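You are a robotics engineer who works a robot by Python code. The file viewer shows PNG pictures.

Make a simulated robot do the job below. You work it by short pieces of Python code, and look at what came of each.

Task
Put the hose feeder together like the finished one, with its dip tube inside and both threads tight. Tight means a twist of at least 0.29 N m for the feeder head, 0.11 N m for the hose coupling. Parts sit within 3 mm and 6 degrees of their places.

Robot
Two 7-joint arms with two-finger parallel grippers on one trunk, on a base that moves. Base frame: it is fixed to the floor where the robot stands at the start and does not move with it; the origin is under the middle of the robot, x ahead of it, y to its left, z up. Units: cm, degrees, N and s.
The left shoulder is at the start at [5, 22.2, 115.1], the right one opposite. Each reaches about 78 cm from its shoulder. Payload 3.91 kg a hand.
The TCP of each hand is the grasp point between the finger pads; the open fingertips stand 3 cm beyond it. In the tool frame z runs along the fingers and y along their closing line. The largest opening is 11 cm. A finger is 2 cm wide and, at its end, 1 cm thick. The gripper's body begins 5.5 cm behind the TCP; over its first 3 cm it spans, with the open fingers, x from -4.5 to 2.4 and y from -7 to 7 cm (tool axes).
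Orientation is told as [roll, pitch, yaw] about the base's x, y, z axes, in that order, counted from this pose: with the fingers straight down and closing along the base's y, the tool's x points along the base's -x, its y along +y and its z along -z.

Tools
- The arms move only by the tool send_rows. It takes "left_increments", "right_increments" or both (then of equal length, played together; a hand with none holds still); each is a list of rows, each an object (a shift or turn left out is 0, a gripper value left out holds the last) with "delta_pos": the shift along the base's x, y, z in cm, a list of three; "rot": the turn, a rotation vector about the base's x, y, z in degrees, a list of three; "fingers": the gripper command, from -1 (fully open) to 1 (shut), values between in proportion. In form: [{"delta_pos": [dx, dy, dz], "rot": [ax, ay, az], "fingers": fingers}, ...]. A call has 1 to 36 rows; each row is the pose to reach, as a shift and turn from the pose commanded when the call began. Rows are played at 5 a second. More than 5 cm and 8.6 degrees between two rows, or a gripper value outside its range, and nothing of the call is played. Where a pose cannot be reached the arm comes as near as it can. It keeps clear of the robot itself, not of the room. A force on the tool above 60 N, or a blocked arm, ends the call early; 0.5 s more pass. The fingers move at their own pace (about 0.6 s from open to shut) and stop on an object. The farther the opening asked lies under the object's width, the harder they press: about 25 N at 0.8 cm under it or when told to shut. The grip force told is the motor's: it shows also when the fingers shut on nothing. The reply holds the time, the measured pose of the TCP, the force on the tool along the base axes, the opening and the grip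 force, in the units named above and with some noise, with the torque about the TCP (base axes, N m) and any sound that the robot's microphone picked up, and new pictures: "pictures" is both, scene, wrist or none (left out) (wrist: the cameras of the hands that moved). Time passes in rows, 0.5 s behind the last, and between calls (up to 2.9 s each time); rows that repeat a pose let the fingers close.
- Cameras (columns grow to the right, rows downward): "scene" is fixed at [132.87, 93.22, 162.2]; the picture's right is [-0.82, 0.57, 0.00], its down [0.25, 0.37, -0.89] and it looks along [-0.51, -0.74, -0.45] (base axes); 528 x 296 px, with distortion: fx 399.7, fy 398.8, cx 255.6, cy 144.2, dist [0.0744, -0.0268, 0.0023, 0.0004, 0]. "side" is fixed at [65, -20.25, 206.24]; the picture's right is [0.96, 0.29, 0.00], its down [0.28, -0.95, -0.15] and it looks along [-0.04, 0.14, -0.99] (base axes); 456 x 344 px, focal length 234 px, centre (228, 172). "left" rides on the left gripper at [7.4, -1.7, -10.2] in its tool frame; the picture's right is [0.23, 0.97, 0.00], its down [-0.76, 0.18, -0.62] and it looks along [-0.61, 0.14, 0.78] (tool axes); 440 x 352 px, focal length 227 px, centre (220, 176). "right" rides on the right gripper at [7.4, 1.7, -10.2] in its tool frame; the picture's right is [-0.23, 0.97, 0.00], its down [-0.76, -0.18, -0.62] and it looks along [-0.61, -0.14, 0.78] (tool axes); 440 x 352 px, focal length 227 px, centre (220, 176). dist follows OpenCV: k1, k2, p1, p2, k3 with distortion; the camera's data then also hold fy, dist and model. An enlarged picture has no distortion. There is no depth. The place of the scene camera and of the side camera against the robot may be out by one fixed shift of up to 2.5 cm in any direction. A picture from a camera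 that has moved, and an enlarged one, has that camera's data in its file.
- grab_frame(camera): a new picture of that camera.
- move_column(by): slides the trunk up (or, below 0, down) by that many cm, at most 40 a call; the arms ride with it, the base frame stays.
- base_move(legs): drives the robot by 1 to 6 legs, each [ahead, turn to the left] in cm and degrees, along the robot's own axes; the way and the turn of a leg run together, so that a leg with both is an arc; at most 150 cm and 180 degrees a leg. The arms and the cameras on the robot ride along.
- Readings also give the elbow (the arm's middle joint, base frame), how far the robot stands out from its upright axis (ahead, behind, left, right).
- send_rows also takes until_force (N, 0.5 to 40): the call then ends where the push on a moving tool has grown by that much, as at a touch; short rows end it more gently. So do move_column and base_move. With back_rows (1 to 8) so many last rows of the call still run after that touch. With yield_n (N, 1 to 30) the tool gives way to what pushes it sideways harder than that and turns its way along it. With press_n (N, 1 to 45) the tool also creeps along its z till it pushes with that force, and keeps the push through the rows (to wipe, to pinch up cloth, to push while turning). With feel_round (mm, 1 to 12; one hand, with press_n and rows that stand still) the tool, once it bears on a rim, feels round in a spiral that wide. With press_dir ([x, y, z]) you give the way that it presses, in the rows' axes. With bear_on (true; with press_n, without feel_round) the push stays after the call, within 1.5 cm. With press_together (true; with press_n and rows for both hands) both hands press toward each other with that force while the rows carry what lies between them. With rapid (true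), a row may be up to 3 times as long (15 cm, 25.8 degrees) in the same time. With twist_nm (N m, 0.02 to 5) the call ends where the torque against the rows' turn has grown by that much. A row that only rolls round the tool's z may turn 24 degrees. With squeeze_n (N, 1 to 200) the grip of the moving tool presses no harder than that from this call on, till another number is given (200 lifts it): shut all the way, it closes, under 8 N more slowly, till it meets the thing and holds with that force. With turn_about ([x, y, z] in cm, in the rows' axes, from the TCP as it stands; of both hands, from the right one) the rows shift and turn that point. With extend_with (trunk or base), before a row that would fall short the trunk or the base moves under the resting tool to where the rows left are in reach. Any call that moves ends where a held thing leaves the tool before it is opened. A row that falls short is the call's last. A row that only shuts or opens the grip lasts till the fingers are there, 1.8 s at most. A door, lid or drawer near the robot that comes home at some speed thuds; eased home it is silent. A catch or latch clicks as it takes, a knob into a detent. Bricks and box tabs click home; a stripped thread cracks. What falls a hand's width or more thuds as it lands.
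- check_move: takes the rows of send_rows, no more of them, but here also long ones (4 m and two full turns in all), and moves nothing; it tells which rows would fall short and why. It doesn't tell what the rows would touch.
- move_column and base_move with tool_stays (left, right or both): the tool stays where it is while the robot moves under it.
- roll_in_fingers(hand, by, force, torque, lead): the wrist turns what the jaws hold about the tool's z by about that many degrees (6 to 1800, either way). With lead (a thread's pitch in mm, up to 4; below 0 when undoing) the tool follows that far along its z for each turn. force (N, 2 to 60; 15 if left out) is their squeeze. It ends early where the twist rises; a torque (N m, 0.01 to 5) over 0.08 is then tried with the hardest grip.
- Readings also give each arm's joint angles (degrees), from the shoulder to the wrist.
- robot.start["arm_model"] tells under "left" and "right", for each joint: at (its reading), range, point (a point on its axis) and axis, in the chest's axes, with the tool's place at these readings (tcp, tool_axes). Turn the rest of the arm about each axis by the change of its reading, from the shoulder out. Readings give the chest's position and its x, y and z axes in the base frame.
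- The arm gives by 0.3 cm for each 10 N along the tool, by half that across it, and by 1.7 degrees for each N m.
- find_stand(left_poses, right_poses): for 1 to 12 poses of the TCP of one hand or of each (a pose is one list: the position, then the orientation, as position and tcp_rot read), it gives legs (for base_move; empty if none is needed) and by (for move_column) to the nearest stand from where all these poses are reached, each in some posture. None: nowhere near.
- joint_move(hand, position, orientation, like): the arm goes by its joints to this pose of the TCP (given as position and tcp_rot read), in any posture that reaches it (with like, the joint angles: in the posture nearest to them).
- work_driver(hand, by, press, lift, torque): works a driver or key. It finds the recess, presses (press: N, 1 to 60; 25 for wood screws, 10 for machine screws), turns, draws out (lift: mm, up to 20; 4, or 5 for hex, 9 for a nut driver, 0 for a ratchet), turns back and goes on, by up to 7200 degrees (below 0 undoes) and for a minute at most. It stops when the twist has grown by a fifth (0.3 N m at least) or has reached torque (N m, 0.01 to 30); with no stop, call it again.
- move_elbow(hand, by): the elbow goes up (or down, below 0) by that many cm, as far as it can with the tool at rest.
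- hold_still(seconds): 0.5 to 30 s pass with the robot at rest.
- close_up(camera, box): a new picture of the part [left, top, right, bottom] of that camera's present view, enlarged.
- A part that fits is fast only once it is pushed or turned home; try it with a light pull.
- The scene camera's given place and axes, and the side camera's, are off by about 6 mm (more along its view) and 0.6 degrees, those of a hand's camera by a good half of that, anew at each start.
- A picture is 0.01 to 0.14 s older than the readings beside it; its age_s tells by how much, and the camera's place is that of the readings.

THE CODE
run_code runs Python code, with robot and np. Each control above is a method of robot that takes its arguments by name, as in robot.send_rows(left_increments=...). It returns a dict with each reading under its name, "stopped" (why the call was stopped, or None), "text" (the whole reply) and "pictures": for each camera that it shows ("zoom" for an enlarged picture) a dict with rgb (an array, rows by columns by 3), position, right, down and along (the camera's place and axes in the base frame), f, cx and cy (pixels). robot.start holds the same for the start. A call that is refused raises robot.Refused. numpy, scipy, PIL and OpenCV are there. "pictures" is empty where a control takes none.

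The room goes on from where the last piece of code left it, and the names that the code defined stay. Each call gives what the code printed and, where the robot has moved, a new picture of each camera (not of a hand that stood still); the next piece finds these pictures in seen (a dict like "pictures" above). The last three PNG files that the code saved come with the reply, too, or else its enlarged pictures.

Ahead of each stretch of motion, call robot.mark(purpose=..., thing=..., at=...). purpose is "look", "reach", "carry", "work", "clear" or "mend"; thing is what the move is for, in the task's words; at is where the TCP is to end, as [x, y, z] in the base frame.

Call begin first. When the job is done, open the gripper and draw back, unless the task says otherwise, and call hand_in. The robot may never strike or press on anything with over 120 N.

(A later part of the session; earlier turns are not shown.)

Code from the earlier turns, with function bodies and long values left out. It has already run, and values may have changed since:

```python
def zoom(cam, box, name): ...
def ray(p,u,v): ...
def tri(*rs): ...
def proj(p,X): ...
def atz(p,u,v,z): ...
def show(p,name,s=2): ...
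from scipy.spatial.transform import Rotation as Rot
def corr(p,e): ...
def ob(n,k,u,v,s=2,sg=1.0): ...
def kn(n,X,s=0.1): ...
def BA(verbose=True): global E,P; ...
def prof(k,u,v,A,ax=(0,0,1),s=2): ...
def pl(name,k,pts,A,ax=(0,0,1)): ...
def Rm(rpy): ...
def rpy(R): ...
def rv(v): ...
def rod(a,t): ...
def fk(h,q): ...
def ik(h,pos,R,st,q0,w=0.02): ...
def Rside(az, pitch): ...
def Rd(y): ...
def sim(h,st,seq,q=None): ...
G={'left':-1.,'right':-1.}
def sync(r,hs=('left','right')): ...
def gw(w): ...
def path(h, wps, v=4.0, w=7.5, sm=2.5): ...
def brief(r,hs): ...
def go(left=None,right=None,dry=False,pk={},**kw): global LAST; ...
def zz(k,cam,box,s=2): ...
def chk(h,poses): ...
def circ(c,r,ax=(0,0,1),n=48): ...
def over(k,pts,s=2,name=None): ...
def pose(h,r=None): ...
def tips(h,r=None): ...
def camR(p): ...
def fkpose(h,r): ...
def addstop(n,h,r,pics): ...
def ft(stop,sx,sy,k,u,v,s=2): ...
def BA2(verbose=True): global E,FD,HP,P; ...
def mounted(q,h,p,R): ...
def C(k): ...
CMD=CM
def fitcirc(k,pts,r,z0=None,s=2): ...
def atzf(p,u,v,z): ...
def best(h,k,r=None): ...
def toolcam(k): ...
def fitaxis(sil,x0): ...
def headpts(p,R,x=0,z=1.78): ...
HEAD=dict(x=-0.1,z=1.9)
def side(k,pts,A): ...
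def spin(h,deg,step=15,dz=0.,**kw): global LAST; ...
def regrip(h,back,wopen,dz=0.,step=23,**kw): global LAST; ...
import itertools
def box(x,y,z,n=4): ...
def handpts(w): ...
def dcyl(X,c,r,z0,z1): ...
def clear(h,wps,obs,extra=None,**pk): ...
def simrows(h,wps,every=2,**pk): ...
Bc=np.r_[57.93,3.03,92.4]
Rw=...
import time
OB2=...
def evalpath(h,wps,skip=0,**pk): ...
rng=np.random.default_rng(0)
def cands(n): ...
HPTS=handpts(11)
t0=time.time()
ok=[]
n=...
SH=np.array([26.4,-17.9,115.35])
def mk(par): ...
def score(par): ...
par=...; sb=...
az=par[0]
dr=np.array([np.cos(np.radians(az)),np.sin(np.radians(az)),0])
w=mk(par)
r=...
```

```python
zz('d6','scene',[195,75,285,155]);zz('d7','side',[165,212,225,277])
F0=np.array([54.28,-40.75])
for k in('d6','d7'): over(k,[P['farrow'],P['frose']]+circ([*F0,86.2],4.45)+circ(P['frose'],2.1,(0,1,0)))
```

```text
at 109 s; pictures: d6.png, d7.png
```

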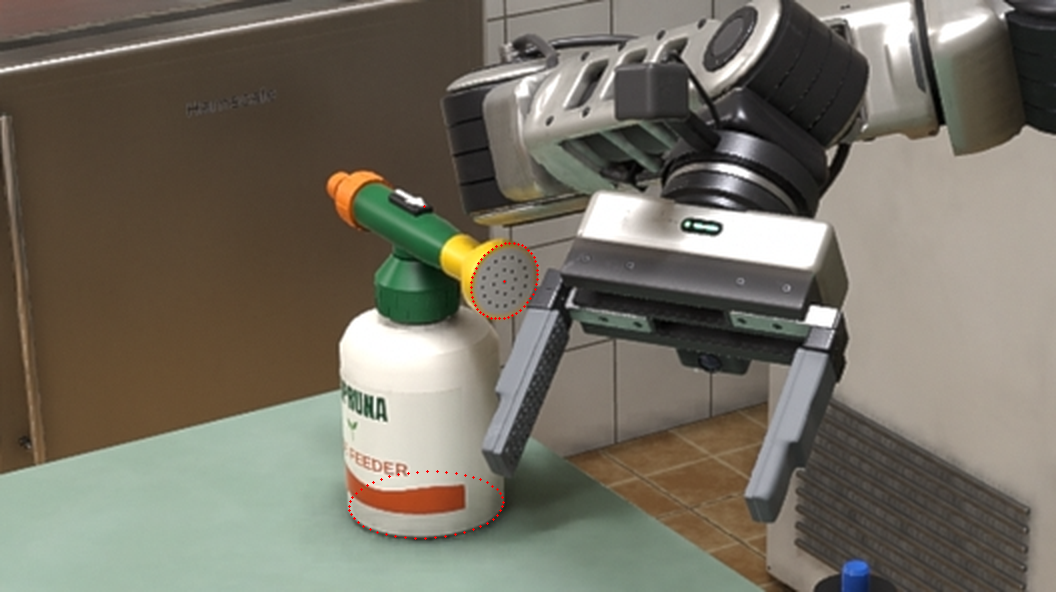

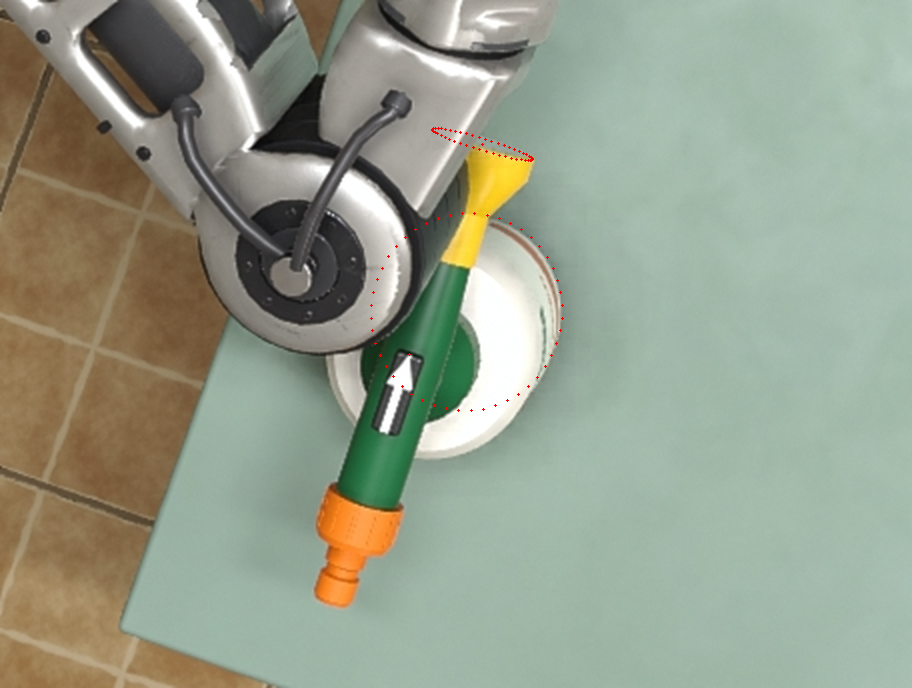

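```python
def segd(X,a,b):
    t=np.clip((X-a)@(b-a)/((b-a)@(b-a)),0,1);return np.linalg.norm(X-a-t[:,None]*(b-a),axis=1)
def worst(h,wps,SH,sg=-1,**pk):
    rows,_,_=path(h,wps,**pk);p0,Rs=CMD[h]
    for i,x in enumerate(rows):
        R=rv(x['rot'])@Rs;T=p0+x['delta_pos'];wr=T-19*R[:,2];d=np.linalg.norm(wr-SH);u=(wr-SH)/d
        a=(29.8**2-28.9**2+d*d)/(2*d);rad=np.sqrt(29.8**2-a*a);s=np.cross([0,0,1],u)*sg;s/=np.linalg.norm(s);dn=np.cross(u,s);dn*=-np.sign(dn[2])
        f=[];tb=[]
        for th in np.radians(np.arange(-10,101,10)):
            e=SH+a*u+rad*(s*np.cos(th)+dn*np.sin(th));X=np.array([e+(wr-e)*t for t in np.linspace(0,1,9)]);rr=np.array([6.5,5.5]+[4.7]*6+[5.7])
            f.append((segd(X,np.array([54.3,-32,103.1]),np.array([54.2,-49,103.1]))-2.1-rr).min())
            tb.append((np.hypot(np.maximum(0,45.2+X[:,1]*.027-X[:,0]),np.maximum(0,X[:,2]-86.1))-rr).min())
        Xh=T+HPTS@R.T
        print(i+1,np.round(T),'d',round(d,1),'fin',round(min(f),1),np.argmin(f)*10-10,'table',round(min(tb),1),'hand',round(min(dcyl(Xh,*o) for o in OB2),1))
CMD['right']=best('right',seen['right']);G['right']=-1.;sv=CMD['right'];CMD['right']=(sv[0]+[0,0,8],sv[1])
az=50;dr=np.array([np.cos(np.radians(az)),np.sin(np.radians(az)),0]);Bc[2]=92.2
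W1=[dict(p=[64.5,-11.5,116.5],R=Rside(33,34))]
W2=[dict(p=[59,-10.5,104],R=Rside(40,14),v=3.3),dict(p=[52.5,-6.5,97.5],R=Rside(48,3),v=3),dict(p=Bc-9*dr+[0,0,.6],R=Rside(az,0),v=2.5)]
worst('right',W1+W2,SH+[0,0,8],sm=2)
CMD['right']=sv
```

```text
1 [ 67.  -1. 117.] d 28.9 fin -1.0 50 table 8.0 hand 14.4
2 [ 66.  -4. 117.] d 27.5 fin -0.7 50 table 7.5 hand 13.7
3 [ 65.  -8. 117.] d 26.1 fin 1.2 60 table 7.0 hand 13.4
4 [ 65. -10. 116.] d 25.1 fin 3.6 60 table 6.2 hand 13.2
5 [ 63. -11. 114.] d 23.6 fin 7.1 60 table 5.2 hand 11.6
6 [ 62. -11. 111.] d 22.5 fin 9.2 60 table 7.3 hand 8.9
7 [ 61. -11. 108.] d 22.4 fin 9.4 -10 table 11.8 hand 6.5
8 [ 59. -10. 105.] d 23.3 fin 7.4 -10 table 14.5 hand 4.8
9 [ 58. -10. 103.] d 24.4 fin 7.1 -10 table 14.3 hand 3.6
10 [ 56.  -9. 101.] d 25.5 fin 8.1 -10 table 12.1 hand 2.6
11 [54. -7. 99.] d 27.0 fin 9.5 -10 table 9.4 hand 2.9
12 [53. -6. 97.] d 28.8 fin 10.2 -10 table 7.2 hand 3.5
13 [52. -5. 95.] d 31.0 fin 10.1 -10 table 4.9 hand 3.6
14 [52. -4. 93.] d 32.8 fin 9.7 -10 table 3.1 hand 3.7
15 [52. -4. 93.] d 33.4 fin 9.6 -10 table 2.5 hand 3.6
at 109 s; pictures: none, as the robot has not moved
```

```python
W2=[dict(p=[62.5,-10.5,104.5],R=Rside(39,14),v=3.3),dict(p=[54.5,-9,98.8],R=Rside(46,4),v=3),dict(p=Bc-9*dr+[0,0,.6],R=Rside(az,0),v=2.5)]
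CMD['right']=(sv[0]+[0,0,8],sv[1]);worst('right',W1+W2,SH+[0,0,8],sm=2);CMD['right']=sv
robot.mark(purpose='mend',thing='right elbow, off the finished feeder',at=list(map(float,sv[0]+[0,0,8])))
r=robot.move_column(by=8);LAST=r;sync(r);brief(r,['left','right'])
if not r['stopped']:
    c=go(None,W1+W2,dry=True,pk=dict(sm=2))
    if 'every' in c['text']:
        robot.mark(purpose='reach',thing='bottle of the hose feeder, to hold it',at=list(map(float,Bc-2*dr)))
        r=go(None,W1,pk=dict(sm=.1))
```

```text
1 [ 67.  -1. 117.] d 28.9 fin -1.0 50 table 8.0 hand 14.4
2 [ 66.  -3. 117.] d 27.7 fin -0.9 50 table 7.6 hand 13.7
3 [ 65.  -7. 117.] d 26.2 fin 1.1 60 table 7.1 hand 13.4
4 [ 65. -10. 116.] d 25.3 fin 3.2 60 table 6.3 hand 13.3
5 [ 64. -11. 114.] d 24.2 fin 6.7 60 table 5.2 hand 11.8
6 [ 64. -11. 111.] d 23.8 fin 8.3 50 table 7.0 hand 9.1
7 [ 63. -11. 108.] d 24.5 fin 7.8 40 table 10.5 hand 6.8
8 [ 62. -10. 105.] d 25.7 fin 5.9 -10 table 12.9 hand 4.8
9 [ 60. -10. 103.] d 26.3 fin 5.3 -10 table 12.9 hand 3.6
10 [ 58. -10. 101.] d 26.6 fin 6.0 -10 table 12.4 hand 2.5
11 [ 56.  -9. 100.] d 27.4 fin 7.4 -10 table 9.9 hand 2.7
12 [54. -8. 98.] d 28.7 fin 9.1 -10 table 7.8 hand 3.1
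13 [54. -7. 96.] d 30.0 fin 9.8 -10 table 6.0 hand 3.1
14 [53. -5. 95.] d 31.7 fin 9.9 -10 table 4.1 hand 3.2
15 [52. -4. 93.] d 32.9 fin 9.7 -10 table 3.0 hand 3.5
16 [52. -4. 93.] d 33.4 fin 9.6 -10 table 2.5 hand 3.6
t 110.7 stopped None chest [14.28, 1.23, 123.39]
left [57.73, 19.7, 104.23] [-9.5, 89.6, 160.3] F [0.5, 0.1, -1.3] T [-0.02, 0.03, 0.02] w 2.46 24.5 q [-1.9, 0.1, -21.0, 117.8, -160.1, 27.9, -18.5] el [12.14, 23.63, 93.46]
right [67.23, 0.32, 117.45] [0.1, 56.0, -147.6] F [0.0, -0.1, 0.3] T [-0.02, -0.03, 0.02] w 10.79 0.0 q [65.9, 56.2, -51.5, 127.5, -133.8, 76.5, 50.8] el [50.44, -34.63, 117.1]
['the right forearm leant on something, up to 8 N', 'stops so far: 3, the hardest at 61 N']
16 rows
every row is in reach
t 111.9 stopped None chest [14.27, 1.24, 123.39]
right [64.18, -11.52, 116.7] [0.1, 56.2, -147.1] F [0.3, -0.5, -0.1] T [-0.01, 0.0, -0.01] w 10.79 0.0 q [54.1, 92.0, -45.0, 137.4, -119.0, 50.3, 45.5] el [37.71, -45.55, 124.32]
["right joints allow a turn about the tool's z of: [120.0, -210.0]", 'stops so far: 3, the hardest at 61 N']
at 112 s; pictures: scene, right, left, side
```

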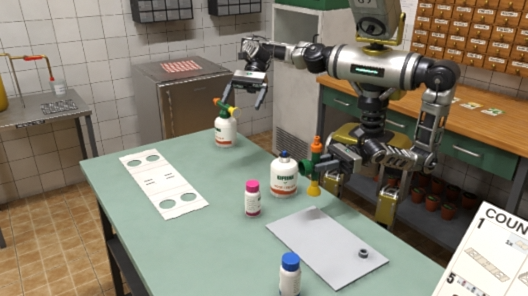

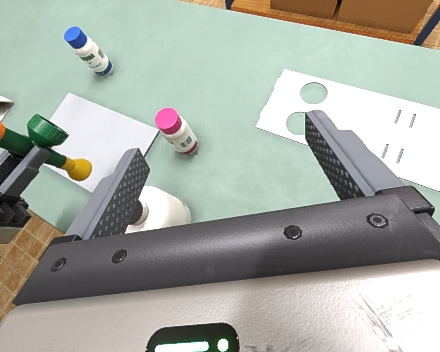

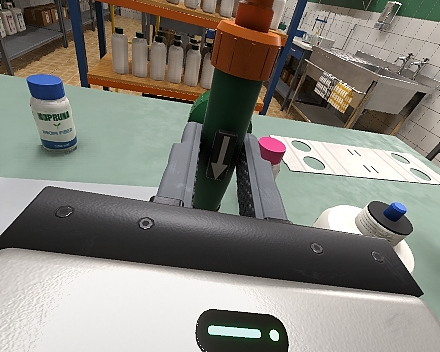

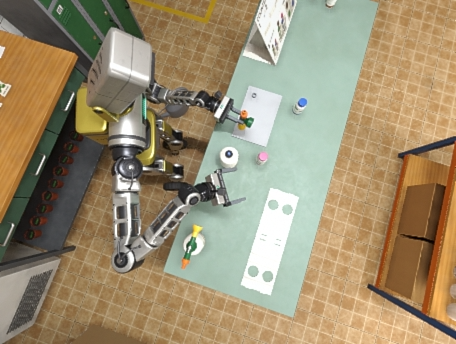

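```python
CMD['right']=best('right',seen['right'])
worst('right',W2,SH+[.15,0,8],sm=2)
c=go(None,W2+[dict(p=Bc-2*dr,v=2)],dry=True,pk=dict(sm=2));c2=go(None,W2,dry=True,pk=dict(sm=2))
if 'every' in c['text'] and 'every' in c2['text']:
    r=go(None,W2,pk=dict(sm=2))
    zz('d3','scene',[230,120,360,225]);zz('d4','side',[170,128,260,218]);zz('d5','right',[0,0,440,352])
    for k in('d3','d4','d5'): over(k,circ([*Bc[:2],100.1],1.84)+circ([*Bc[:2],86.2],4.45))
```

```text
1 [ 64. -12. 116.] d 24.4 fin 4.8 60 table 5.8 hand 13.3
2 [ 64. -11. 114.] d 23.7 fin 7.1 60 table 5.2 hand 11.4
3 [ 63. -11. 110.] d 23.6 fin 8.3 50 table 7.5 hand 8.7
4 [ 63. -11. 108.] d 24.4 fin 7.7 40 table 11.0 hand 6.5
5 [ 62. -10. 105.] d 25.6 fin 5.7 -10 table 13.0 hand 4.7
6 [ 60. -10. 103.] d 26.2 fin 5.3 -10 table 13.0 hand 3.6
7 [ 58. -10. 101.] d 26.6 fin 6.1 -10 table 12.2 hand 2.5
8 [ 56.  -9. 100.] d 27.3 fin 7.4 -10 table 9.9 hand 2.7
9 [54. -8. 98.] d 28.6 fin 9.1 -10 table 7.8 hand 3.1
10 [54. -7. 96.] d 30.0 fin 9.8 -10 table 6.0 hand 3.1
11 [53. -5. 95.] d 31.6 fin 9.9 -10 table 4.1 hand 3.2
12 [52. -4. 93.] d 32.9 fin 9.7 -10 table 3.0 hand 3.5
13 [52. -4. 93.] d 33.4 fin 9.5 -10 table 2.5 hand 3.6
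16 rows
right hand would fall short: row 4, 5, 6, 7, 8, 9, 10, 11, 12, 13, 14, 15, 16 (row 4: joint 5 at its end (1 is at the shoulder); short by 3.1 cm and 5.0 degrees; another posture of the arm reaches the last pose; with extend_with the robot looks for a place from which the rows are in reach)
13 rows
right hand would fall short: row 4, 5, 6, 7, 8, 9, 10, 11, 12, 13 (row 4: joint 5 at its end (1 is at the shoulder); short by 2.8 cm and 5.0 degrees; another posture of the arm reaches the last pose; with extend_with the robot looks for a place from which the rows are in reach)
at 112 s; pictures: scene, side
```

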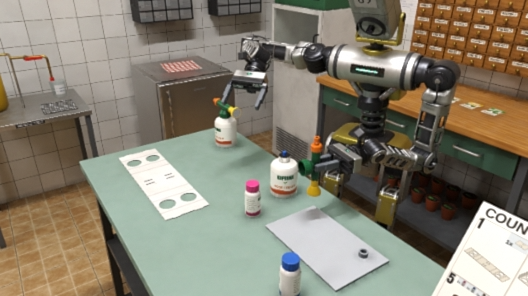

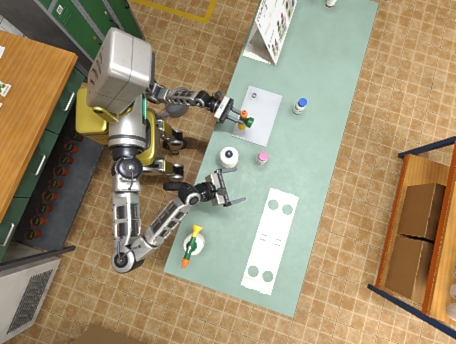

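```python
import io,contextlib
def wmin(wps):
    b=io.StringIO()
    with contextlib.redirect_stdout(b): worst('right',wps,SH+[.15,0,8],sm=2)
    L=[l[l.find('] d')+1:].split() for l in b.getvalue().strip().split('\n')]
    return [min(float(l[i]) for l in L) for i in(1,3,6,8)]
good=[];t0=time.time()
for (x1,a1,p1),(a2,p2),a3 in itertools.product([(62.5,42,30),(62,50,25),(61,58,20),(62.5,42,22)],[(52,14),(60,6)],[50,58]):
    d_=np.array([np.cos(np.radians(a3)),np.sin(np.radians(a3)),0])
    w=[dict(p=[x1,-9.5,104],R=Rside(a1,p1),v=3.3),dict(p=[56,-8.5,98],R=Rside(a2,p2),v=3),dict(p=Bc-9*d_+[0,0,.6],R=Rside(a3,0),v=2.5)]
    m=wmin(w);c=robot.check_move(right_increments=path('right',w+[dict(p=Bc-2*d_,v=2)],sm=2)[0])
    print((x1,a1,p1,a2,p2,a3),m,c['text'][c['text'].find('('):][:40] if 'every' not in c['text'] else 'OK')
    if 'every' in c['text']: good.append(((x1,a1,p1,a2,p2,a3),w,m))
    if time.time()-t0>70: break
```

```text
(62.5, 42, 30, 52, 14, 50) [24.3, 4.3, 2.5, 1.6] (row 5: joint 5 at its end (1 is at the 
(62.5, 42, 30, 52, 14, 58) [24.3, 4.4, 1.2, 1.7] (row 6: joint 5 at its end (1 is at the 
(62.5, 42, 30, 60, 6, 50) [24.3, 3.0, 2.5, 2.1] (row 5: joint 5 at its end (1 is at the 
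(62.5, 42, 30, 60, 6, 58) [24.3, 2.9, 1.2, 2.0] (row 6: joint 5 at its end (1 is at the 
(62, 50, 25, 52, 14, 50) [24.4, 4.3, 2.5, 2.1] (row 6: joint 3, 5 at its end (1 is at t
(62, 50, 25, 52, 14, 58) [24.4, 4.3, 1.2, 2.1] (row 5: joint 5 at its end (1 is at the 
(62, 50, 25, 60, 6, 50) [24.4, 2.3, 2.5, 2.5] (row 6: joint 3, 5 at its end (1 is at t
(62, 50, 25, 60, 6, 58) [24.4, 2.3, 1.2, 2.4] (row 6: joint 3, 5 at its end (1 is at t
(61, 58, 20, 52, 14, 50) [24.5, 2.7, 2.5, 2.1] (row 6: joint 3, 5 at its end (1 is at t
(61, 58, 20, 52, 14, 58) [24.5, 2.7, 1.2, 1.6] (row 6: joint 3, 5 at its end (1 is at t
(61, 58, 20, 60, 6, 50) [24.5, 1.5, 2.5, 0.9] (row 6: joint 3, 5 at its end (1 is at t
(61, 58, 20, 60, 6, 58) [24.5, 1.6, 1.2, 0.7] (row 6: joint 3, 5 at its end (1 is at t
(62.5, 42, 22, 52, 14, 50) [24.0, 4.4, 2.5, 1.6] (row 4: joint 5 at its end (1 is at the 
(62.5, 42, 22, 52, 14, 58) [24.1, 4.6, 1.2, 1.7] (row 4: joint 5 at its end (1 is at the 
(62.5, 42, 22, 60, 6, 50) [24.0, 2.9, 2.5, 2.0] (row 4: joint 5 at its end (1 is at the 
(62.5, 42, 22, 60, 6, 58) [24.0, 2.9, 1.2, 2.1] (row 4: joint 5 at its end (1 is at the
at 112 s; pictures: scene, side
```

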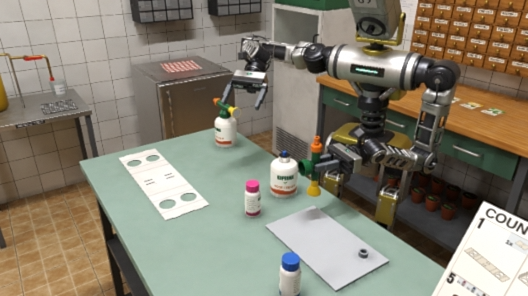

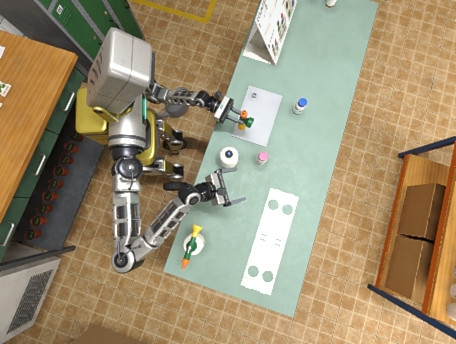

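```python
r=robot.move_elbow(hand='right',by=-14);LAST=r;brief(r,['right'])
CMD['right']=pose('right')
c=go(None,W2+[dict(p=Bc-2*dr,v=2)],dry=True,pk=dict(sm=2));c2=go(None,W2,dry=True,pk=dict(sm=2))
if not r['stopped'] and 'every' in c['text'] and 'every' in c2['text']:
    r=go(None,W2,pk=dict(sm=2))
    zz('d3','scene',[230,120,360,225]);zz('d4','side',[170,128,260,218]);zz('d5','right',[0,0,440,352])
    for k in('d3','d4','d5'): over(k,circ([*Bc[:2],100.1],1.84)+circ([*Bc[:2],86.2],4.45))
```

```text
t 115.0 stopped None chest [14.26, 1.23, 123.39]
right [64.18, -11.51, 116.68] [0.1, 56.2, -147.2] F [-0.7, 0.3, 0.8] T [0.02, 0.01, -0.02] w 10.79 0.1 q [62.1, 91.7, -52.8, 137.4, -119.0, 50.7, 45.2] el [37.9, -45.49, 124.17]
['right hand out of reach, approached as far as the arm can: row 1', 'stops so far: 3, the hardest at 61 N']
16 rows
right hand would fall short: row 4, 5, 6, 7, 8, 9, 10, 11, 12, 13, 14, 15, 16 (row 4: joint 5 at its end (1 is at the shoulder); short by 3.1 cm and 5.0 degrees; another posture of the arm reaches the last pose; with extend_with the robot looks for a place from which the rows are in reach)
13 rows
right hand would fall short: row 4, 5, 6, 7, 8, 9, 10, 11, 12, 13 (row 4: joint 5 at its end (1 is at the shoulder); short by 2.7 cm and 5.0 degrees; another posture of the arm reaches the last pose; with extend_with the robot looks for a place from which the rows are in reach)
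at 115 s; pictures: scene, side
```

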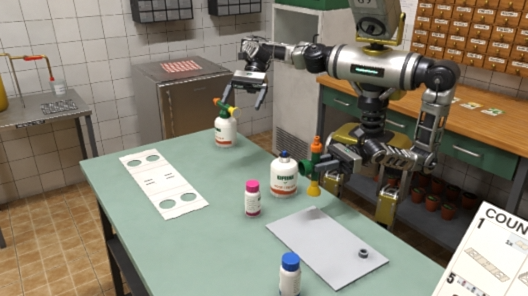

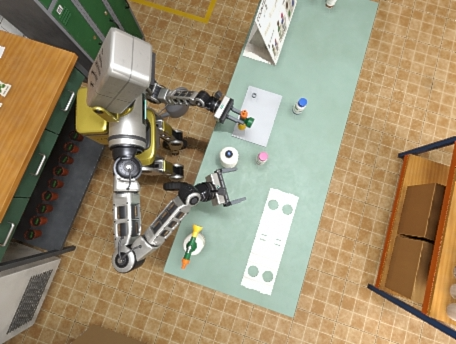

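```python
ST=(14.27,1.23,20,123.39);q0=np.array(LAST['right_joint angles'])
good=[]
for (x0,y0,a0),(x1,y1,a1) in itertools.product([(66,-9.5,24),(66.5,-8,22),(65,-7.5,30)],[(64,-10,30),(62.5,-10,36)]):
    w=[dict(p=[x0,y0,113.5],R=Rside(a0,28),v=3.3),dict(p=[x1,y1,104.5],R=Rside(a1,12),v=3.3)]+W2[1:]
    m=wmin(w);c=robot.check_move(right_increments=path('right',w+[dict(p=Bc-2*dr,v=2)],sm=2)[0])
    print((x0,y0,a0,x1,y1,a1),m,c['text'][c['text'].find('('):][:40] if 'every' not in c['text'] else 'OK')
    if 'every' in c['text']: good.append((w,m))
for tp,tR,like in [([60,-12,104],Rside(40,12),[-5,55,-12,135,-130,20,10]),(Bc-9*dr+[0,0,1],Rside(az,0),[-20,25,-10,118,-100,10,-50])]:
    q1,e,ea,pts=ik('right',tp,tR,ST,np.array(like,float));print(np.round(q1),e)
    for t in np.linspace(0,1,9):
        a,R,pts=fk('right',q0+(q1-q0)*t);Rb=rv([0,0,20]);c_=np.array([ST[0],ST[1],ST[3]]);a=Rb@a+c_;X=a+HPTS@(Rb@R).T
        print(np.round(a),np.round(Rb@pts[3]+c_),[round(float(dcyl(X,*o)),1) for o in OB2],round(X[:,2].min(),1))
```

```text
(66, -9.5, 24, 64, -10, 30) [23.7, 3.9, 2.5, 1.9] OK
(66, -9.5, 24, 62.5, -10, 36) [23.6, 4.0, 2.5, 2.4] OK
(66.5, -8, 22, 64, -10, 30) [23.9, 3.7, 2.5, 2.0] OK
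(66.5, -8, 22, 62.5, -10, 36) [23.6, 3.7, 2.5, 2.3] OK
(65, -7.5, 30, 64, -10, 30) [23.6, 3.9, 2.5, 2.0] OK
(65, -7.5, 30, 62.5, -10, 36) [23.4, 3.8, 2.5, 2.3] OK
[ -38.   44.   18.  137. -138.   19.    4.] 0.009326476137232306
[ 64. -12. 117.] [ 38. -46. 124.] [16.6, 14.2, 21.5, 16.3, 20.4] 114.2
[ 64.  -7. 115.] [ 40. -44. 122.] [14.6, 11.2, 19.7, 16.8, 21.0] 112.6
[ 62.  -4. 114.] [ 41. -44. 119.] [13.3, 9.7, 18.1, 16.3, 20.2] 111.3
[ 61.  -2. 112.] [ 41. -43. 116.] [12.5, 8.9, 15.9, 14.6, 18.5] 110.1
[ 60.  -1. 111.] [ 40. -42. 112.] [11.8, 8.2, 14.6, 12.2, 16.7] 109.0
[ 60.  -2. 110.] [ 37. -42. 109.] [10.7, 7.3, 14.0, 9.7, 14.6] 107.3
[ 60.  -4. 109.] [ 33. -42. 107.] [9.4, 5.8, 14.4, 7.4, 12.4] 105.3
[ 60.  -7. 106.] [ 29. -42. 106.] [7.2, 4.0, 16.4, 5.9, 10.4] 103.1
[ 60. -12. 104.] [ 23. -42. 106.] [5.4, 5.9, 17.8, 5.4, 9.3] 100.7
[ -27.   50.  -28.  119. -122.  -24.  -31.] 0.009661603004368942
[ 64. -12. 117.] [ 38. -46. 124.] [16.6, 14.2, 21.5, 16.3, 20.4] 114.2
[ 64.  -7. 113.] [ 40. -45. 122.] [12.8, 9.5, 18.4, 15.3, 19.4] 110.6
[ 62.  -4. 110.] [ 41. -44. 120.] [9.7, 6.1, 14.6, 13.1, 16.8] 107.2
[ 61.  -1. 107.] [ 41. -43. 117.] [7.0, 3.4, 10.7, 9.5, 14.4] 104.3
[ 59.   1. 104.] [ 40. -42. 113.] [4.7, 2.1, 8.4, 7.9, 13.6] 101.5
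[ 57.   1. 102.] [ 39. -42. 110.] [2.0, 3.5, 8.0, 8.4, 14.0] 98.1
[56.  1. 99.] [ 36. -42. 108.] [-0.0, 2.6, 9.3, 9.1, 14.4] 94.9
[54. -1. 96.] [ 32. -42. 106.] [0.4, 3.0, 12.1, 10.2, 14.9] 91.8
[52. -4. 93.] [ 27. -41. 105.] [3.6, 6.2, 16.5, 13.6, 16.7] 88.7
at 115 s; pictures: scene, side
```

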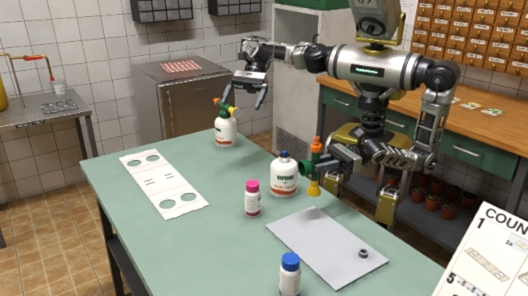

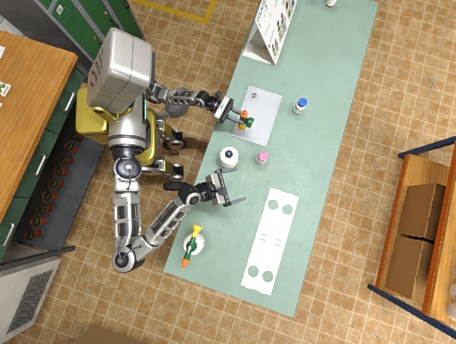

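```python
w=[dict(p=[66.3,-8.8,113.5],R=Rside(23,28),v=3.3),dict(p=[62.8,-10.5,104.5],R=Rside(35,12),v=3.3)]+W2[1:]
print(wmin(w));c2=go(None,w,dry=True,pk=dict(sm=2))
if 'every' in c2['text']:
    r=go(None,w,pk=dict(sm=2))
    zz('d3','scene',[230,120,360,225]);zz('d4','side',[170,128,260,218]);zz('d5','right',[0,0,440,352])
    for k in('d3','d4','d5'): over(k,circ([*Bc[:2],100.1],1.84)+circ([*Bc[:2],86.2],4.45))
```

```text
[23.7, 3.8, 2.5, 2.3]
14 rows
every row is in reach
t 119.0 stopped None chest [14.26, 1.23, 123.39]
right [52.24, -3.83, 92.88] [134.0, 89.7, 3.9] F [-0.1, -0.7, 0.8] T [-0.01, 0.03, 0.0] w 10.79 0.1 q [-30.9, 43.1, -20.3, 118.3, -140.9, -18.6, -15.5] el [23.93, -40.21, 103.21]
["right joints allow a turn about the tool's z of: [210.0, -170.0]", 'stops so far: 3, the hardest at 61 N']
at 119 s; pictures: scene, right, side, d3.png, d4.png, d5.png
```

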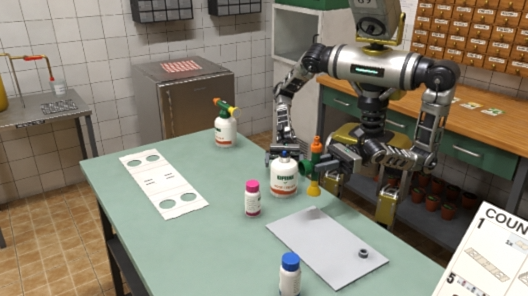

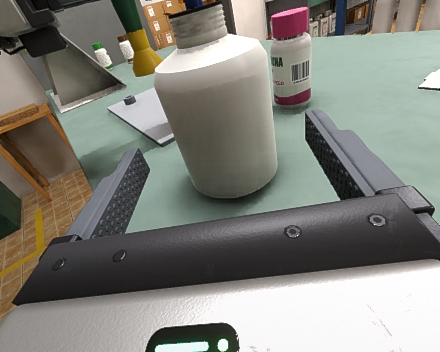

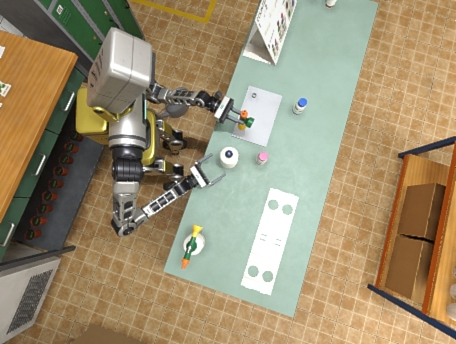

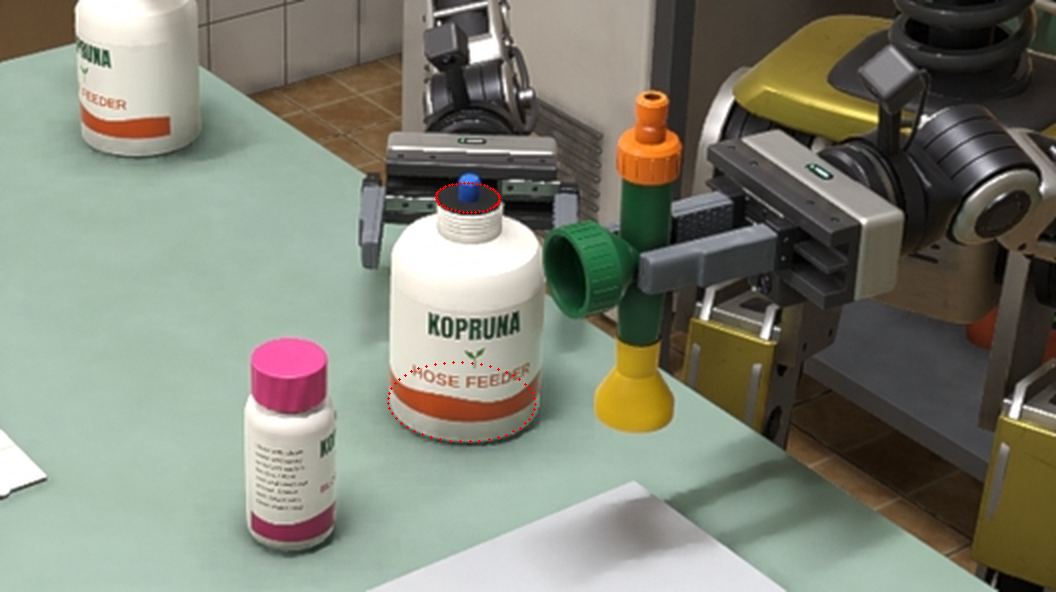

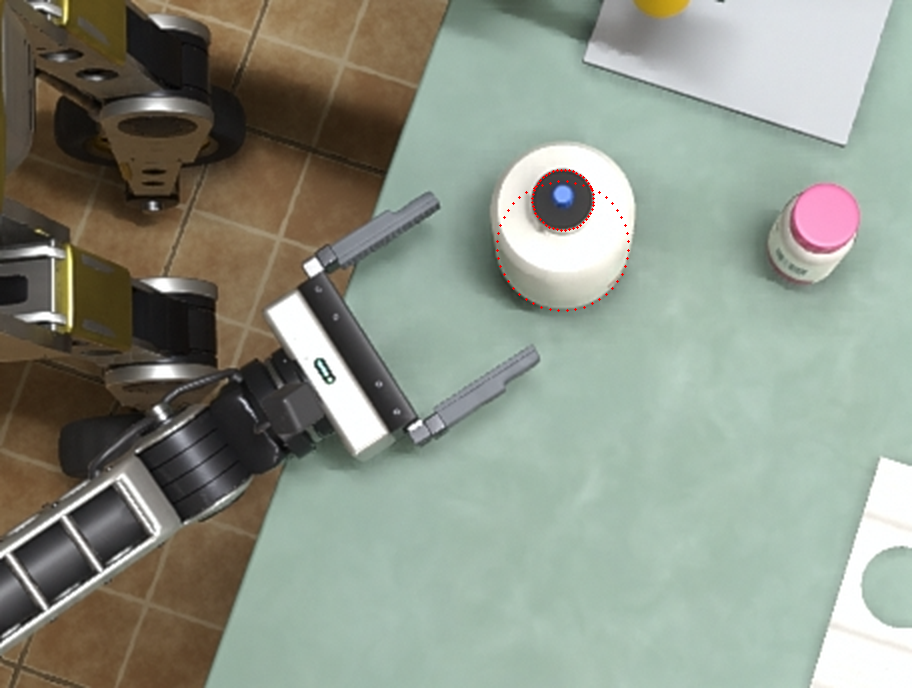

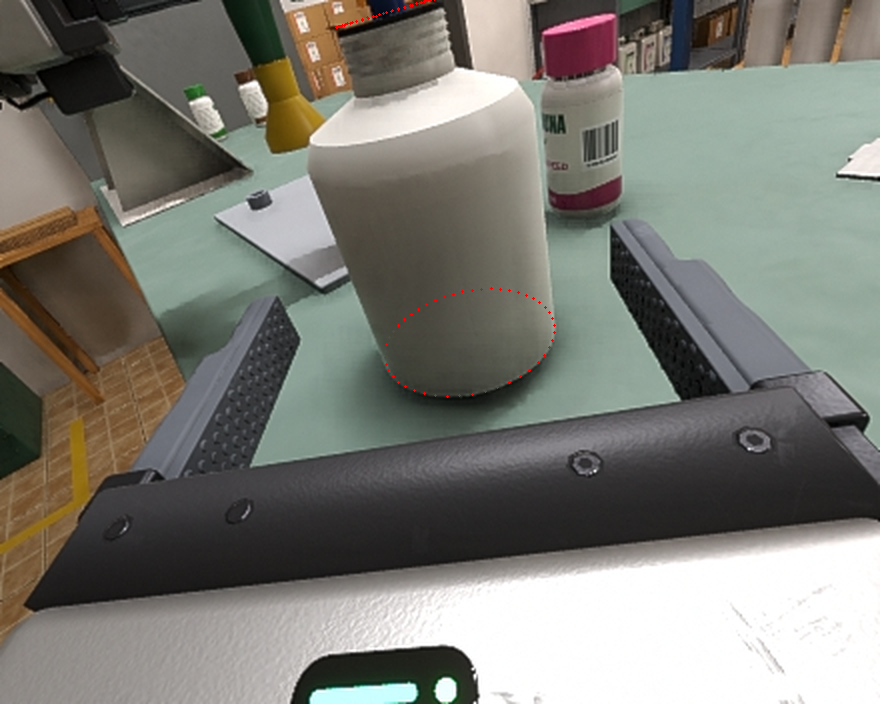

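```python
CMD['right']=best('right','d5');Bc[2]=91.9
w=[dict(p=Bc-1.9*dr,R=Rside(az,0),v=1.5)]
c=go(None,w,dry=True,pk=dict(sm=1))
if 'every' in c['text']:
    r=go(None,w,pk=dict(sm=1),until_force=6)
    if not r['stopped']: r=go(None,[dict(g=1,n=1),dict(n=1)],pk=dict(sm=.1))
    zz('d3','scene',[250,135,320,205]);zz('d4','side',[195,132,250,187])
    for k in('d3','d4'): over(k,circ([*Bc[:2],100.1],1.84)+circ([*Bc[:2],101],9.9))
```

```text
6 rows
every row is in reach
t 122.5 stopped None chest [14.27, 1.22, 123.39]
right [56.69, 1.63, 91.87] [-34.1, 89.6, -163.6] F [0.4, -1.0, 0.0] T [0.02, -0.02, -0.04] w 10.79 0.1 q [-15.6, 35.3, -26.4, 110.7, -140.1, -10.3, -16.6] el [27.5, -35.15, 99.06]
["right joints allow a turn about the tool's z of: [220.0, -170.0]", 'stops so far: 3, the hardest at 61 N']
t 123.5 stopped None chest [14.26, 1.23, 123.39]
right [56.66, 1.66, 91.87] [-33.0, 89.5, -162.6] F [-0.2, 0.0, -0.6] T [-0.02, -0.06, 0.0] w 8.89 24.8 q [-15.7, 35.1, -26.4, 110.7, -140.2, -10.4, -16.8] el [27.36, -34.98, 99.01]
['left_mean force: [0.03, -0.05, -0.95]', 'right_mean force: [0.02, -0.05, 0.15]', "right joints allow a turn about the tool's z of: [220.0, -170.0]", 'stops so far: 3, the hardest at 61 N']
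at 123 s; pictures: scene, right, side, d3.png, d4.png
```

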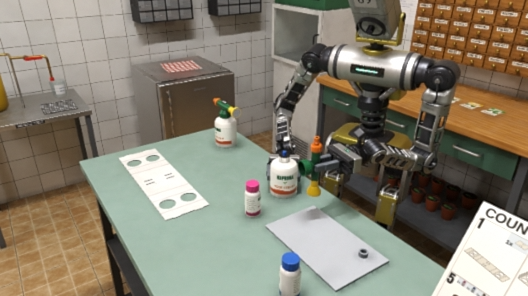

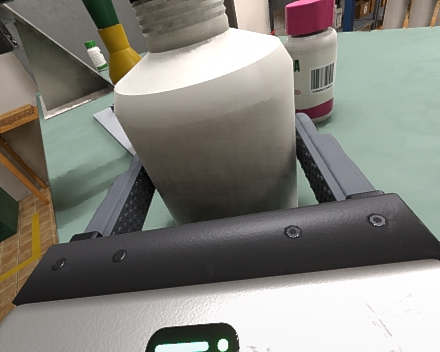

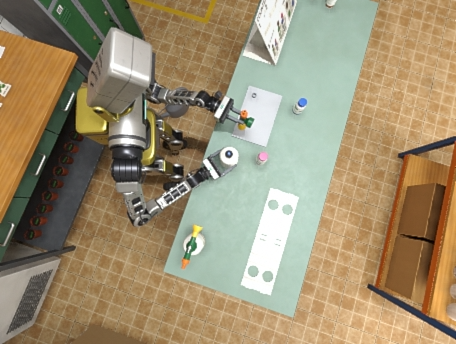

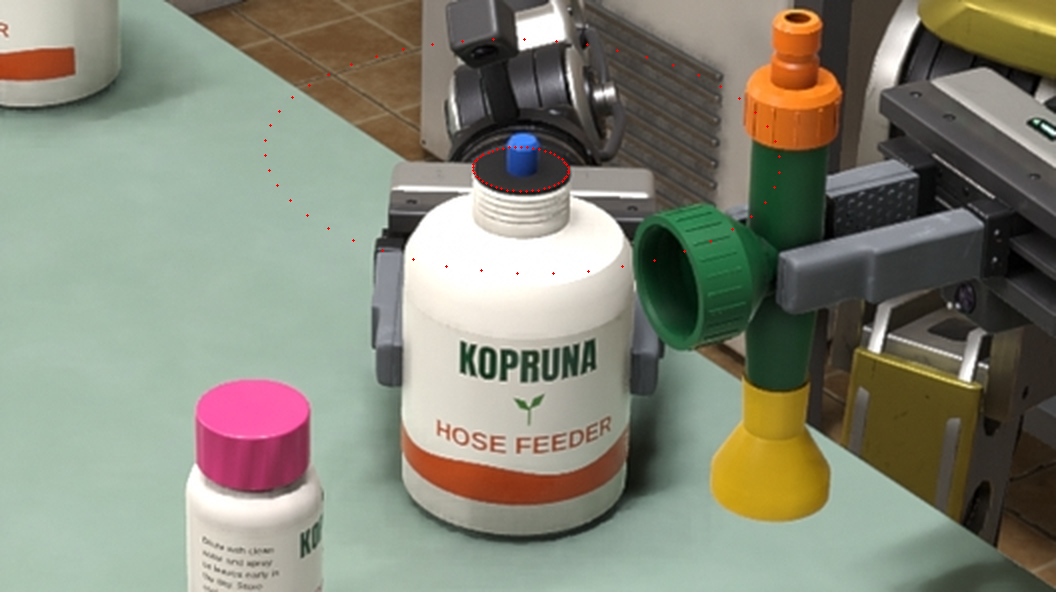

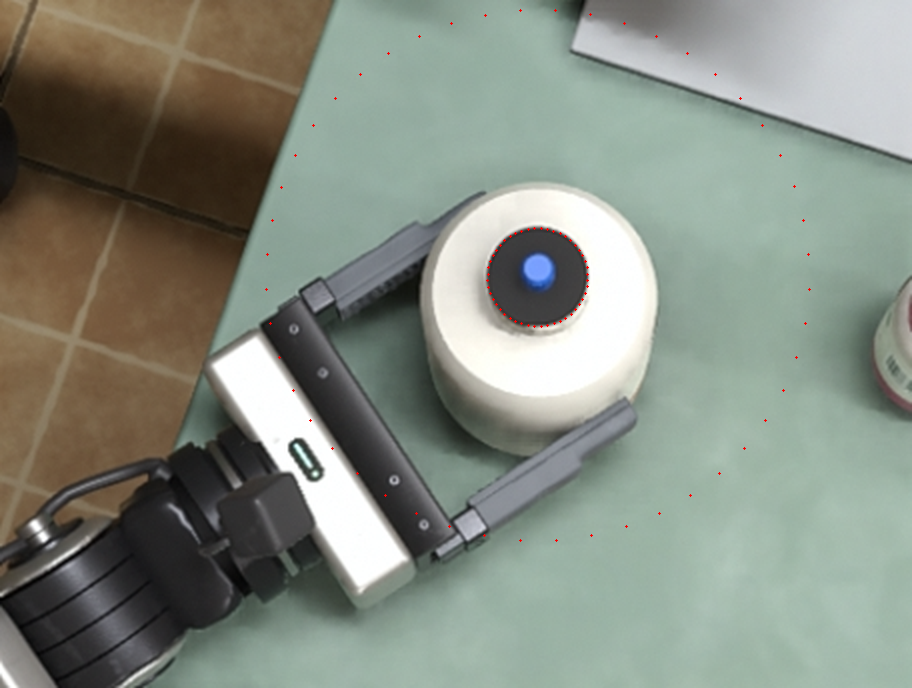

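```python
zz('c9','left',[100,0,380,230]);CMD['left']=best('left','c9')
Wb=np.array([57.9,3.04])
HP_=np.r_[box((-9.7,8.8),(-2.1,2.1),(-.2,4)),box((-2.4,2.4),(-2.4,2.4),(3,6.55))]
Y0=285
Lw=[dict(p=[60,21,108],R=Rside(0,45)),dict(p=[59,17,111],R=Rd(205)),dict(p=[58,5,111],R=Rd(Y0-8)),dict(p=np.r_[Wb,108.6]+.1*Rd(Y0)[:,0],R=Rd(Y0),n=2.5)]
clear('left',Lw,OB2[:3],extra=HP_)
c=go(Lw,dry=True)
rows=path('left',Lw)[0];p0,Rs=CMD['left']
rows2=rows+[dict(delta_pos=list(map(float,np.r_[Wb,105.3]-p0)),rot=list(map(float,np.degrees(Rot.from_matrix(Rd(y)@Rs.T).as_rotvec())))) for y in(Y0,Y0-110,Y0-220,Y0-300,Y0-320)]
print(robot.check_move(left_increments=rows2)['text'])
```

```text
1 [ 57.8  19.8 104.4] low 94.6 [np.float64(9.4), np.float64(11.0), np.float64(11.6)]
2 [ 58.   20.  104.8] low 94.7 [np.float64(9.8), np.float64(11.0), np.float64(11.7)]
3 [ 58.4  20.1 105.4] low 95.0 [np.float64(10.3), np.float64(11.1), np.float64(11.8)]
4 [ 58.7  20.3 106. ] low 95.5 [np.float64(10.6), np.float64(11.3), np.float64(12.1)]
5 [ 59.1  20.5 106.5] low 96.0 [np.float64(10.8), np.float64(11.7), np.float64(12.4)]
6 [ 59.4  20.7 107.1] low 96.8 [np.float64(11.1), np.float64(12.1), np.float64(12.8)]
7 [ 59.8  20.8 107.7] low 97.7 [np.float64(11.3), np.float64(12.6), np.float64(13.1)]
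8 [ 59.9  20.6 108.2] low 98.7 [np.float64(11.0), np.float64(13.0), np.float64(13.1)]
9 [ 59.8  20.1 108.7] low 99.7 [np.float64(10.4), np.float64(12.8), np.float64(13.1)]
10 [ 59.6  19.6 109.1] low 100.8 [np.float64(9.9), np.float64(12.0), np.float64(13.0)]
11 [ 59.5  19.  109.5] low 102.1 [np.float64(9.6), np.float64(11.2), np.float64(13.0)]
12 [ 59.3  18.4 110. ] low 102.9 [np.float64(9.6), np.float64(10.6), np.float64(13.1)]
13 [ 59.2  17.8 110.4] low 103.5 [np.float64(9.4), np.float64(10.3), np.float64(13.2)]
14 [ 59.1  17.2 110.7] low 104.0 [np.float64(9.0), np.float64(9.6), np.float64(13.3)]
15 [ 59.   16.3 111. ] low 104.4 [np.float64(8.5), np.float64(8.7), np.float64(13.2)]
16 [ 58.8  15.1 111. ] low 104.4 [np.float64(7.8), np.float64(7.5), np.float64(12.9)]
17 [ 58.7  13.9 111. ] low 104.4 [np.float64(7.1), np.float64(6.3), np.float64(12.6)]
18 [ 58.6  12.7 111. ] low 104.4 [np.float64(6.7), np.float64(5.3), np.float64(12.4)]
19 [ 58.5  11.4 111. ] low 104.4 [np.float64(6.5), np.float64(4.5), np.float64(12.2)]
20 [ 58.4  10.2 111. ] low 104.4 [np.float64(6.4), np.float64(3.8), np.float64(12.2)]
21 [ 58.3   9.  111. ] low 104.4 [np.float64(6.4), np.float64(3.3), np.float64(12.2)]
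22 [ 58.2   7.7 111. ] low 104.4 [np.float64(6.4), np.float64(2.9), np.float64(12.3)]
23 [ 58.1   6.5 111. ] low 104.4 [np.float64(6.4), np.float64(2.8), np.float64(12.4)]
24 [ 58.    5.5 110.8] low 104.3 [np.float64(6.3), np.float64(2.7), np.float64(12.5)]
25 [ 58.    4.5 110.3] low 103.7 [np.float64(5.7), np.float64(2.1), np.float64(12.4)]
26 [ 57.9   3.8 109.4] low 102.9 [np.float64(4.9), np.float64(1.3), np.float64(12.1)]
27 [ 57.9   3.3 108.8] low 102.3 [np.float64(4.3), np.float64(0.7), np.float64(12.0)]
28 [ 57.9   3.1 108.6] low 102.0 [np.float64(4.0), np.float64(0.4), np.float64(11.9)]
28 rows
left hand would fall short: row 2, 3, 4, 5, 6, 7, 8, 9, 10, 11, 12, 13, 14, 15, 16, 17, 18, 19, 20, 21, 22, 23, 24, 25, 26, 27, 28 (row 2: the arm would meet the robot's body; short by 0.5 cm and 5.0 degrees; another posture of the arm reaches the last pose; with extend_with the robot looks for a place from which the rows are in reach)
left hand would fall short: row 2, 3, 4, 5, 6, 7, 8, 9, 10, 11, 12, 13, 14, 15, 16, 17, 18, 19, 20, 21, 22, 23, 24, 25, 26, 27, 28, 29, 30, 31, 32, 33 (row 2: the arm would meet the robot's body; short by 0.5 cm and 5.0 degrees; another posture of the arm reaches the last pose; with extend_with the robot looks for a place from which the rows are in reach)
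at 123 s; pictures: scene, side, c9.png
```

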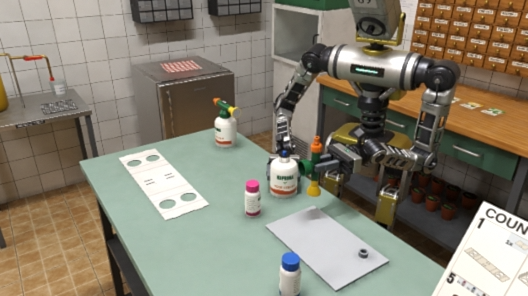

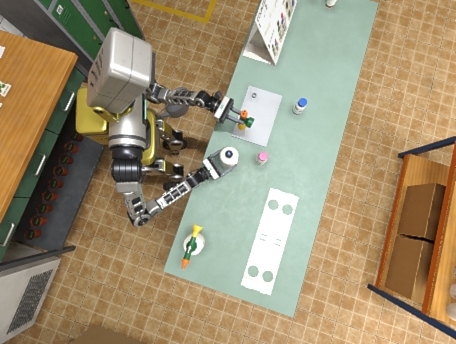

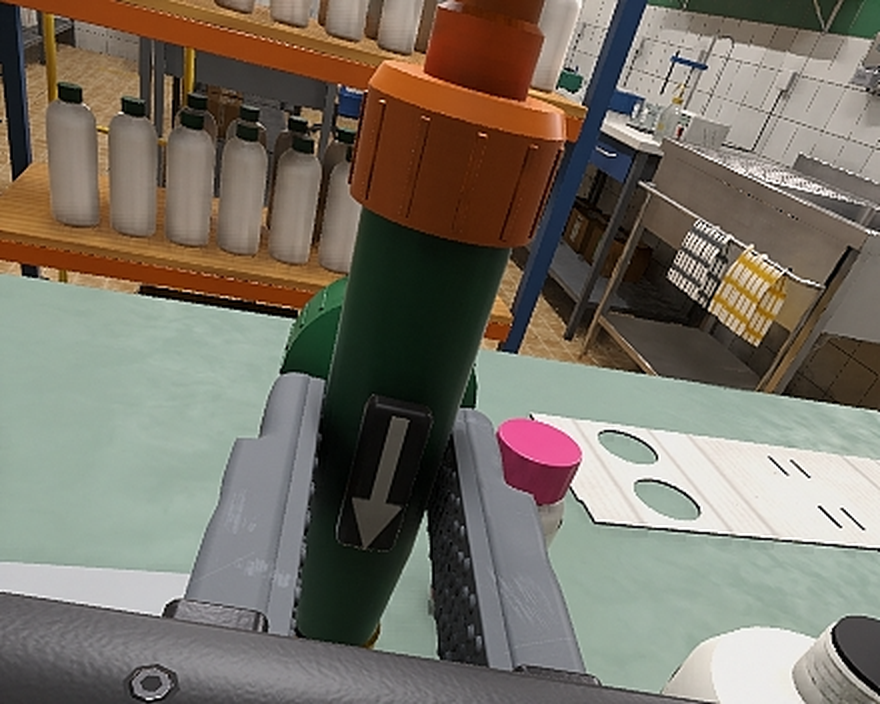

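```python
good=[]
for a1,y1,y2 in itertools.product([-15,-25,-40],[19,24],[165,185]):
    Lw=[dict(p=[59,y1,107.5],R=Rside(a1,45)),dict(p=[59,17,110.5],R=Rd(y2)),dict(p=[58,4.5,110.7],R=Rd(Y0-8)),dict(p=np.r_[Wb,108.8]+.1*Rd(Y0)[:,0],R=Rd(Y0),n=2.5)]
    rows=path('left',Lw,w=8.2)[0]
    if len(rows)>36: continue
    c=robot.check_move(left_increments=rows)
    print(a1,y1,y2,len(rows),c['text'][c['text'].find('('):][:70] if 'every' not in c['text'] else 'OK')
    if 'every' in c['text']: good.append(Lw)
```

```text
-15 19 165 30 (row 3: the arm would meet the robot's body; short by 0.8 cm and 10.0 
-15 19 185 28 (row 3: the arm would meet the robot's body; short by 0.8 cm and 10.0 
-15 24 165 30 OK
-15 24 185 28 OK
-25 19 165 31 OK
-25 19 185 29 OK
-25 24 165 31 OK
-25 24 185 29 OK
-40 19 165 32 OK
-40 19 185 31 OK
-40 24 165 32 OK
-40 24 185 31 OK
at 123 s; pictures: scene, side
```

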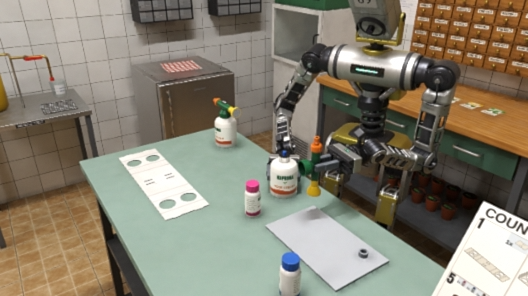

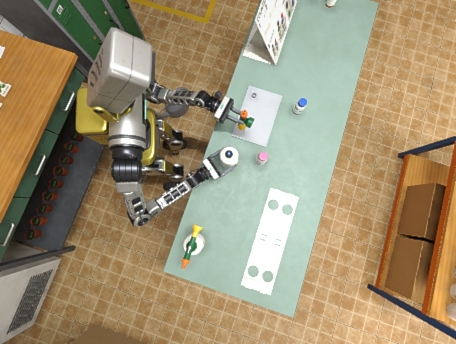

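```python
Lw=[dict(p=[59,22,107.5],R=Rside(-22,45)),dict(p=[59,17,110.5],R=Rd(185)),dict(p=[58,4,110.7],R=Rd(Y0-8)),dict(p=np.r_[Wb,108.8]+.1*Rd(Y0)[:,0],R=Rd(Y0),n=2.5)]
rows=path('left',Lw,w=8.2)[0];p0,Rs=CMD['left']
rows2=rows+[dict(delta_pos=list(map(float,np.r_[Wb,105.3]-p0)),rot=list(map(float,np.degrees(Rot.from_matrix(Rd(y)@Rs.T).as_rotvec())))) for y in(Y0,Y0-110,Y0-220,Y0-300,Y0-320)]
print(robot.check_move(left_increments=rows2)['text'])
c=go(Lw,dry=True,pk=dict(w=8.2))
if 'every' in c['text']:
    robot.mark(purpose='carry',thing='feeder head onto the bottle',at=[57.9,3.04,105.4])
    r=go(Lw,pk=dict(w=8.2))
    zz('e1','left',[100,0,380,230]);zz('e2','scene',[250,112,320,172]);zz('e3','side',[195,128,260,188])
    pb,Rb=best('left','e1');print(pb,rpy(Rb))
    for k in('e1','e2','e3'): over(k,circ([*Wb,100.1],1.84)+headpts(pb,Rb,**HEAD))
```

```text
left hand would fall short: row 33, 34 (row 33: joint 6, 7 at its end (1 is at the shoulder); short by 0.2 cm and 62.0 degrees; another posture of the arm reaches the last pose; with extend_with the robot looks for a place from which the rows are in reach)
29 rows
every row is in reach
t 129.7 stopped None chest [14.13, 1.13, 123.48]
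left [57.82, 3.15, 108.87] [0.1, -0.2, -74.9] F [0.6, -0.6, -1.2] T [-0.02, 0.0, 0.0] w 2.47 25.3 q [90.8, -11.4, -82.1, 66.5, -92.5, 97.3, 162.9] el [40.83, 26.19, 124.12]
["left joints allow a turn about the tool's z of: [330.0, -10.0]", 'stops so far: 3, the hardest at 61 N']
[ 57.79706815   3.1014907  108.83203783] [  0.10807174  -0.14071283 -74.92417449]
at 130 s; pictures: scene, left, side, e1.png, e2.png, e3.png
```

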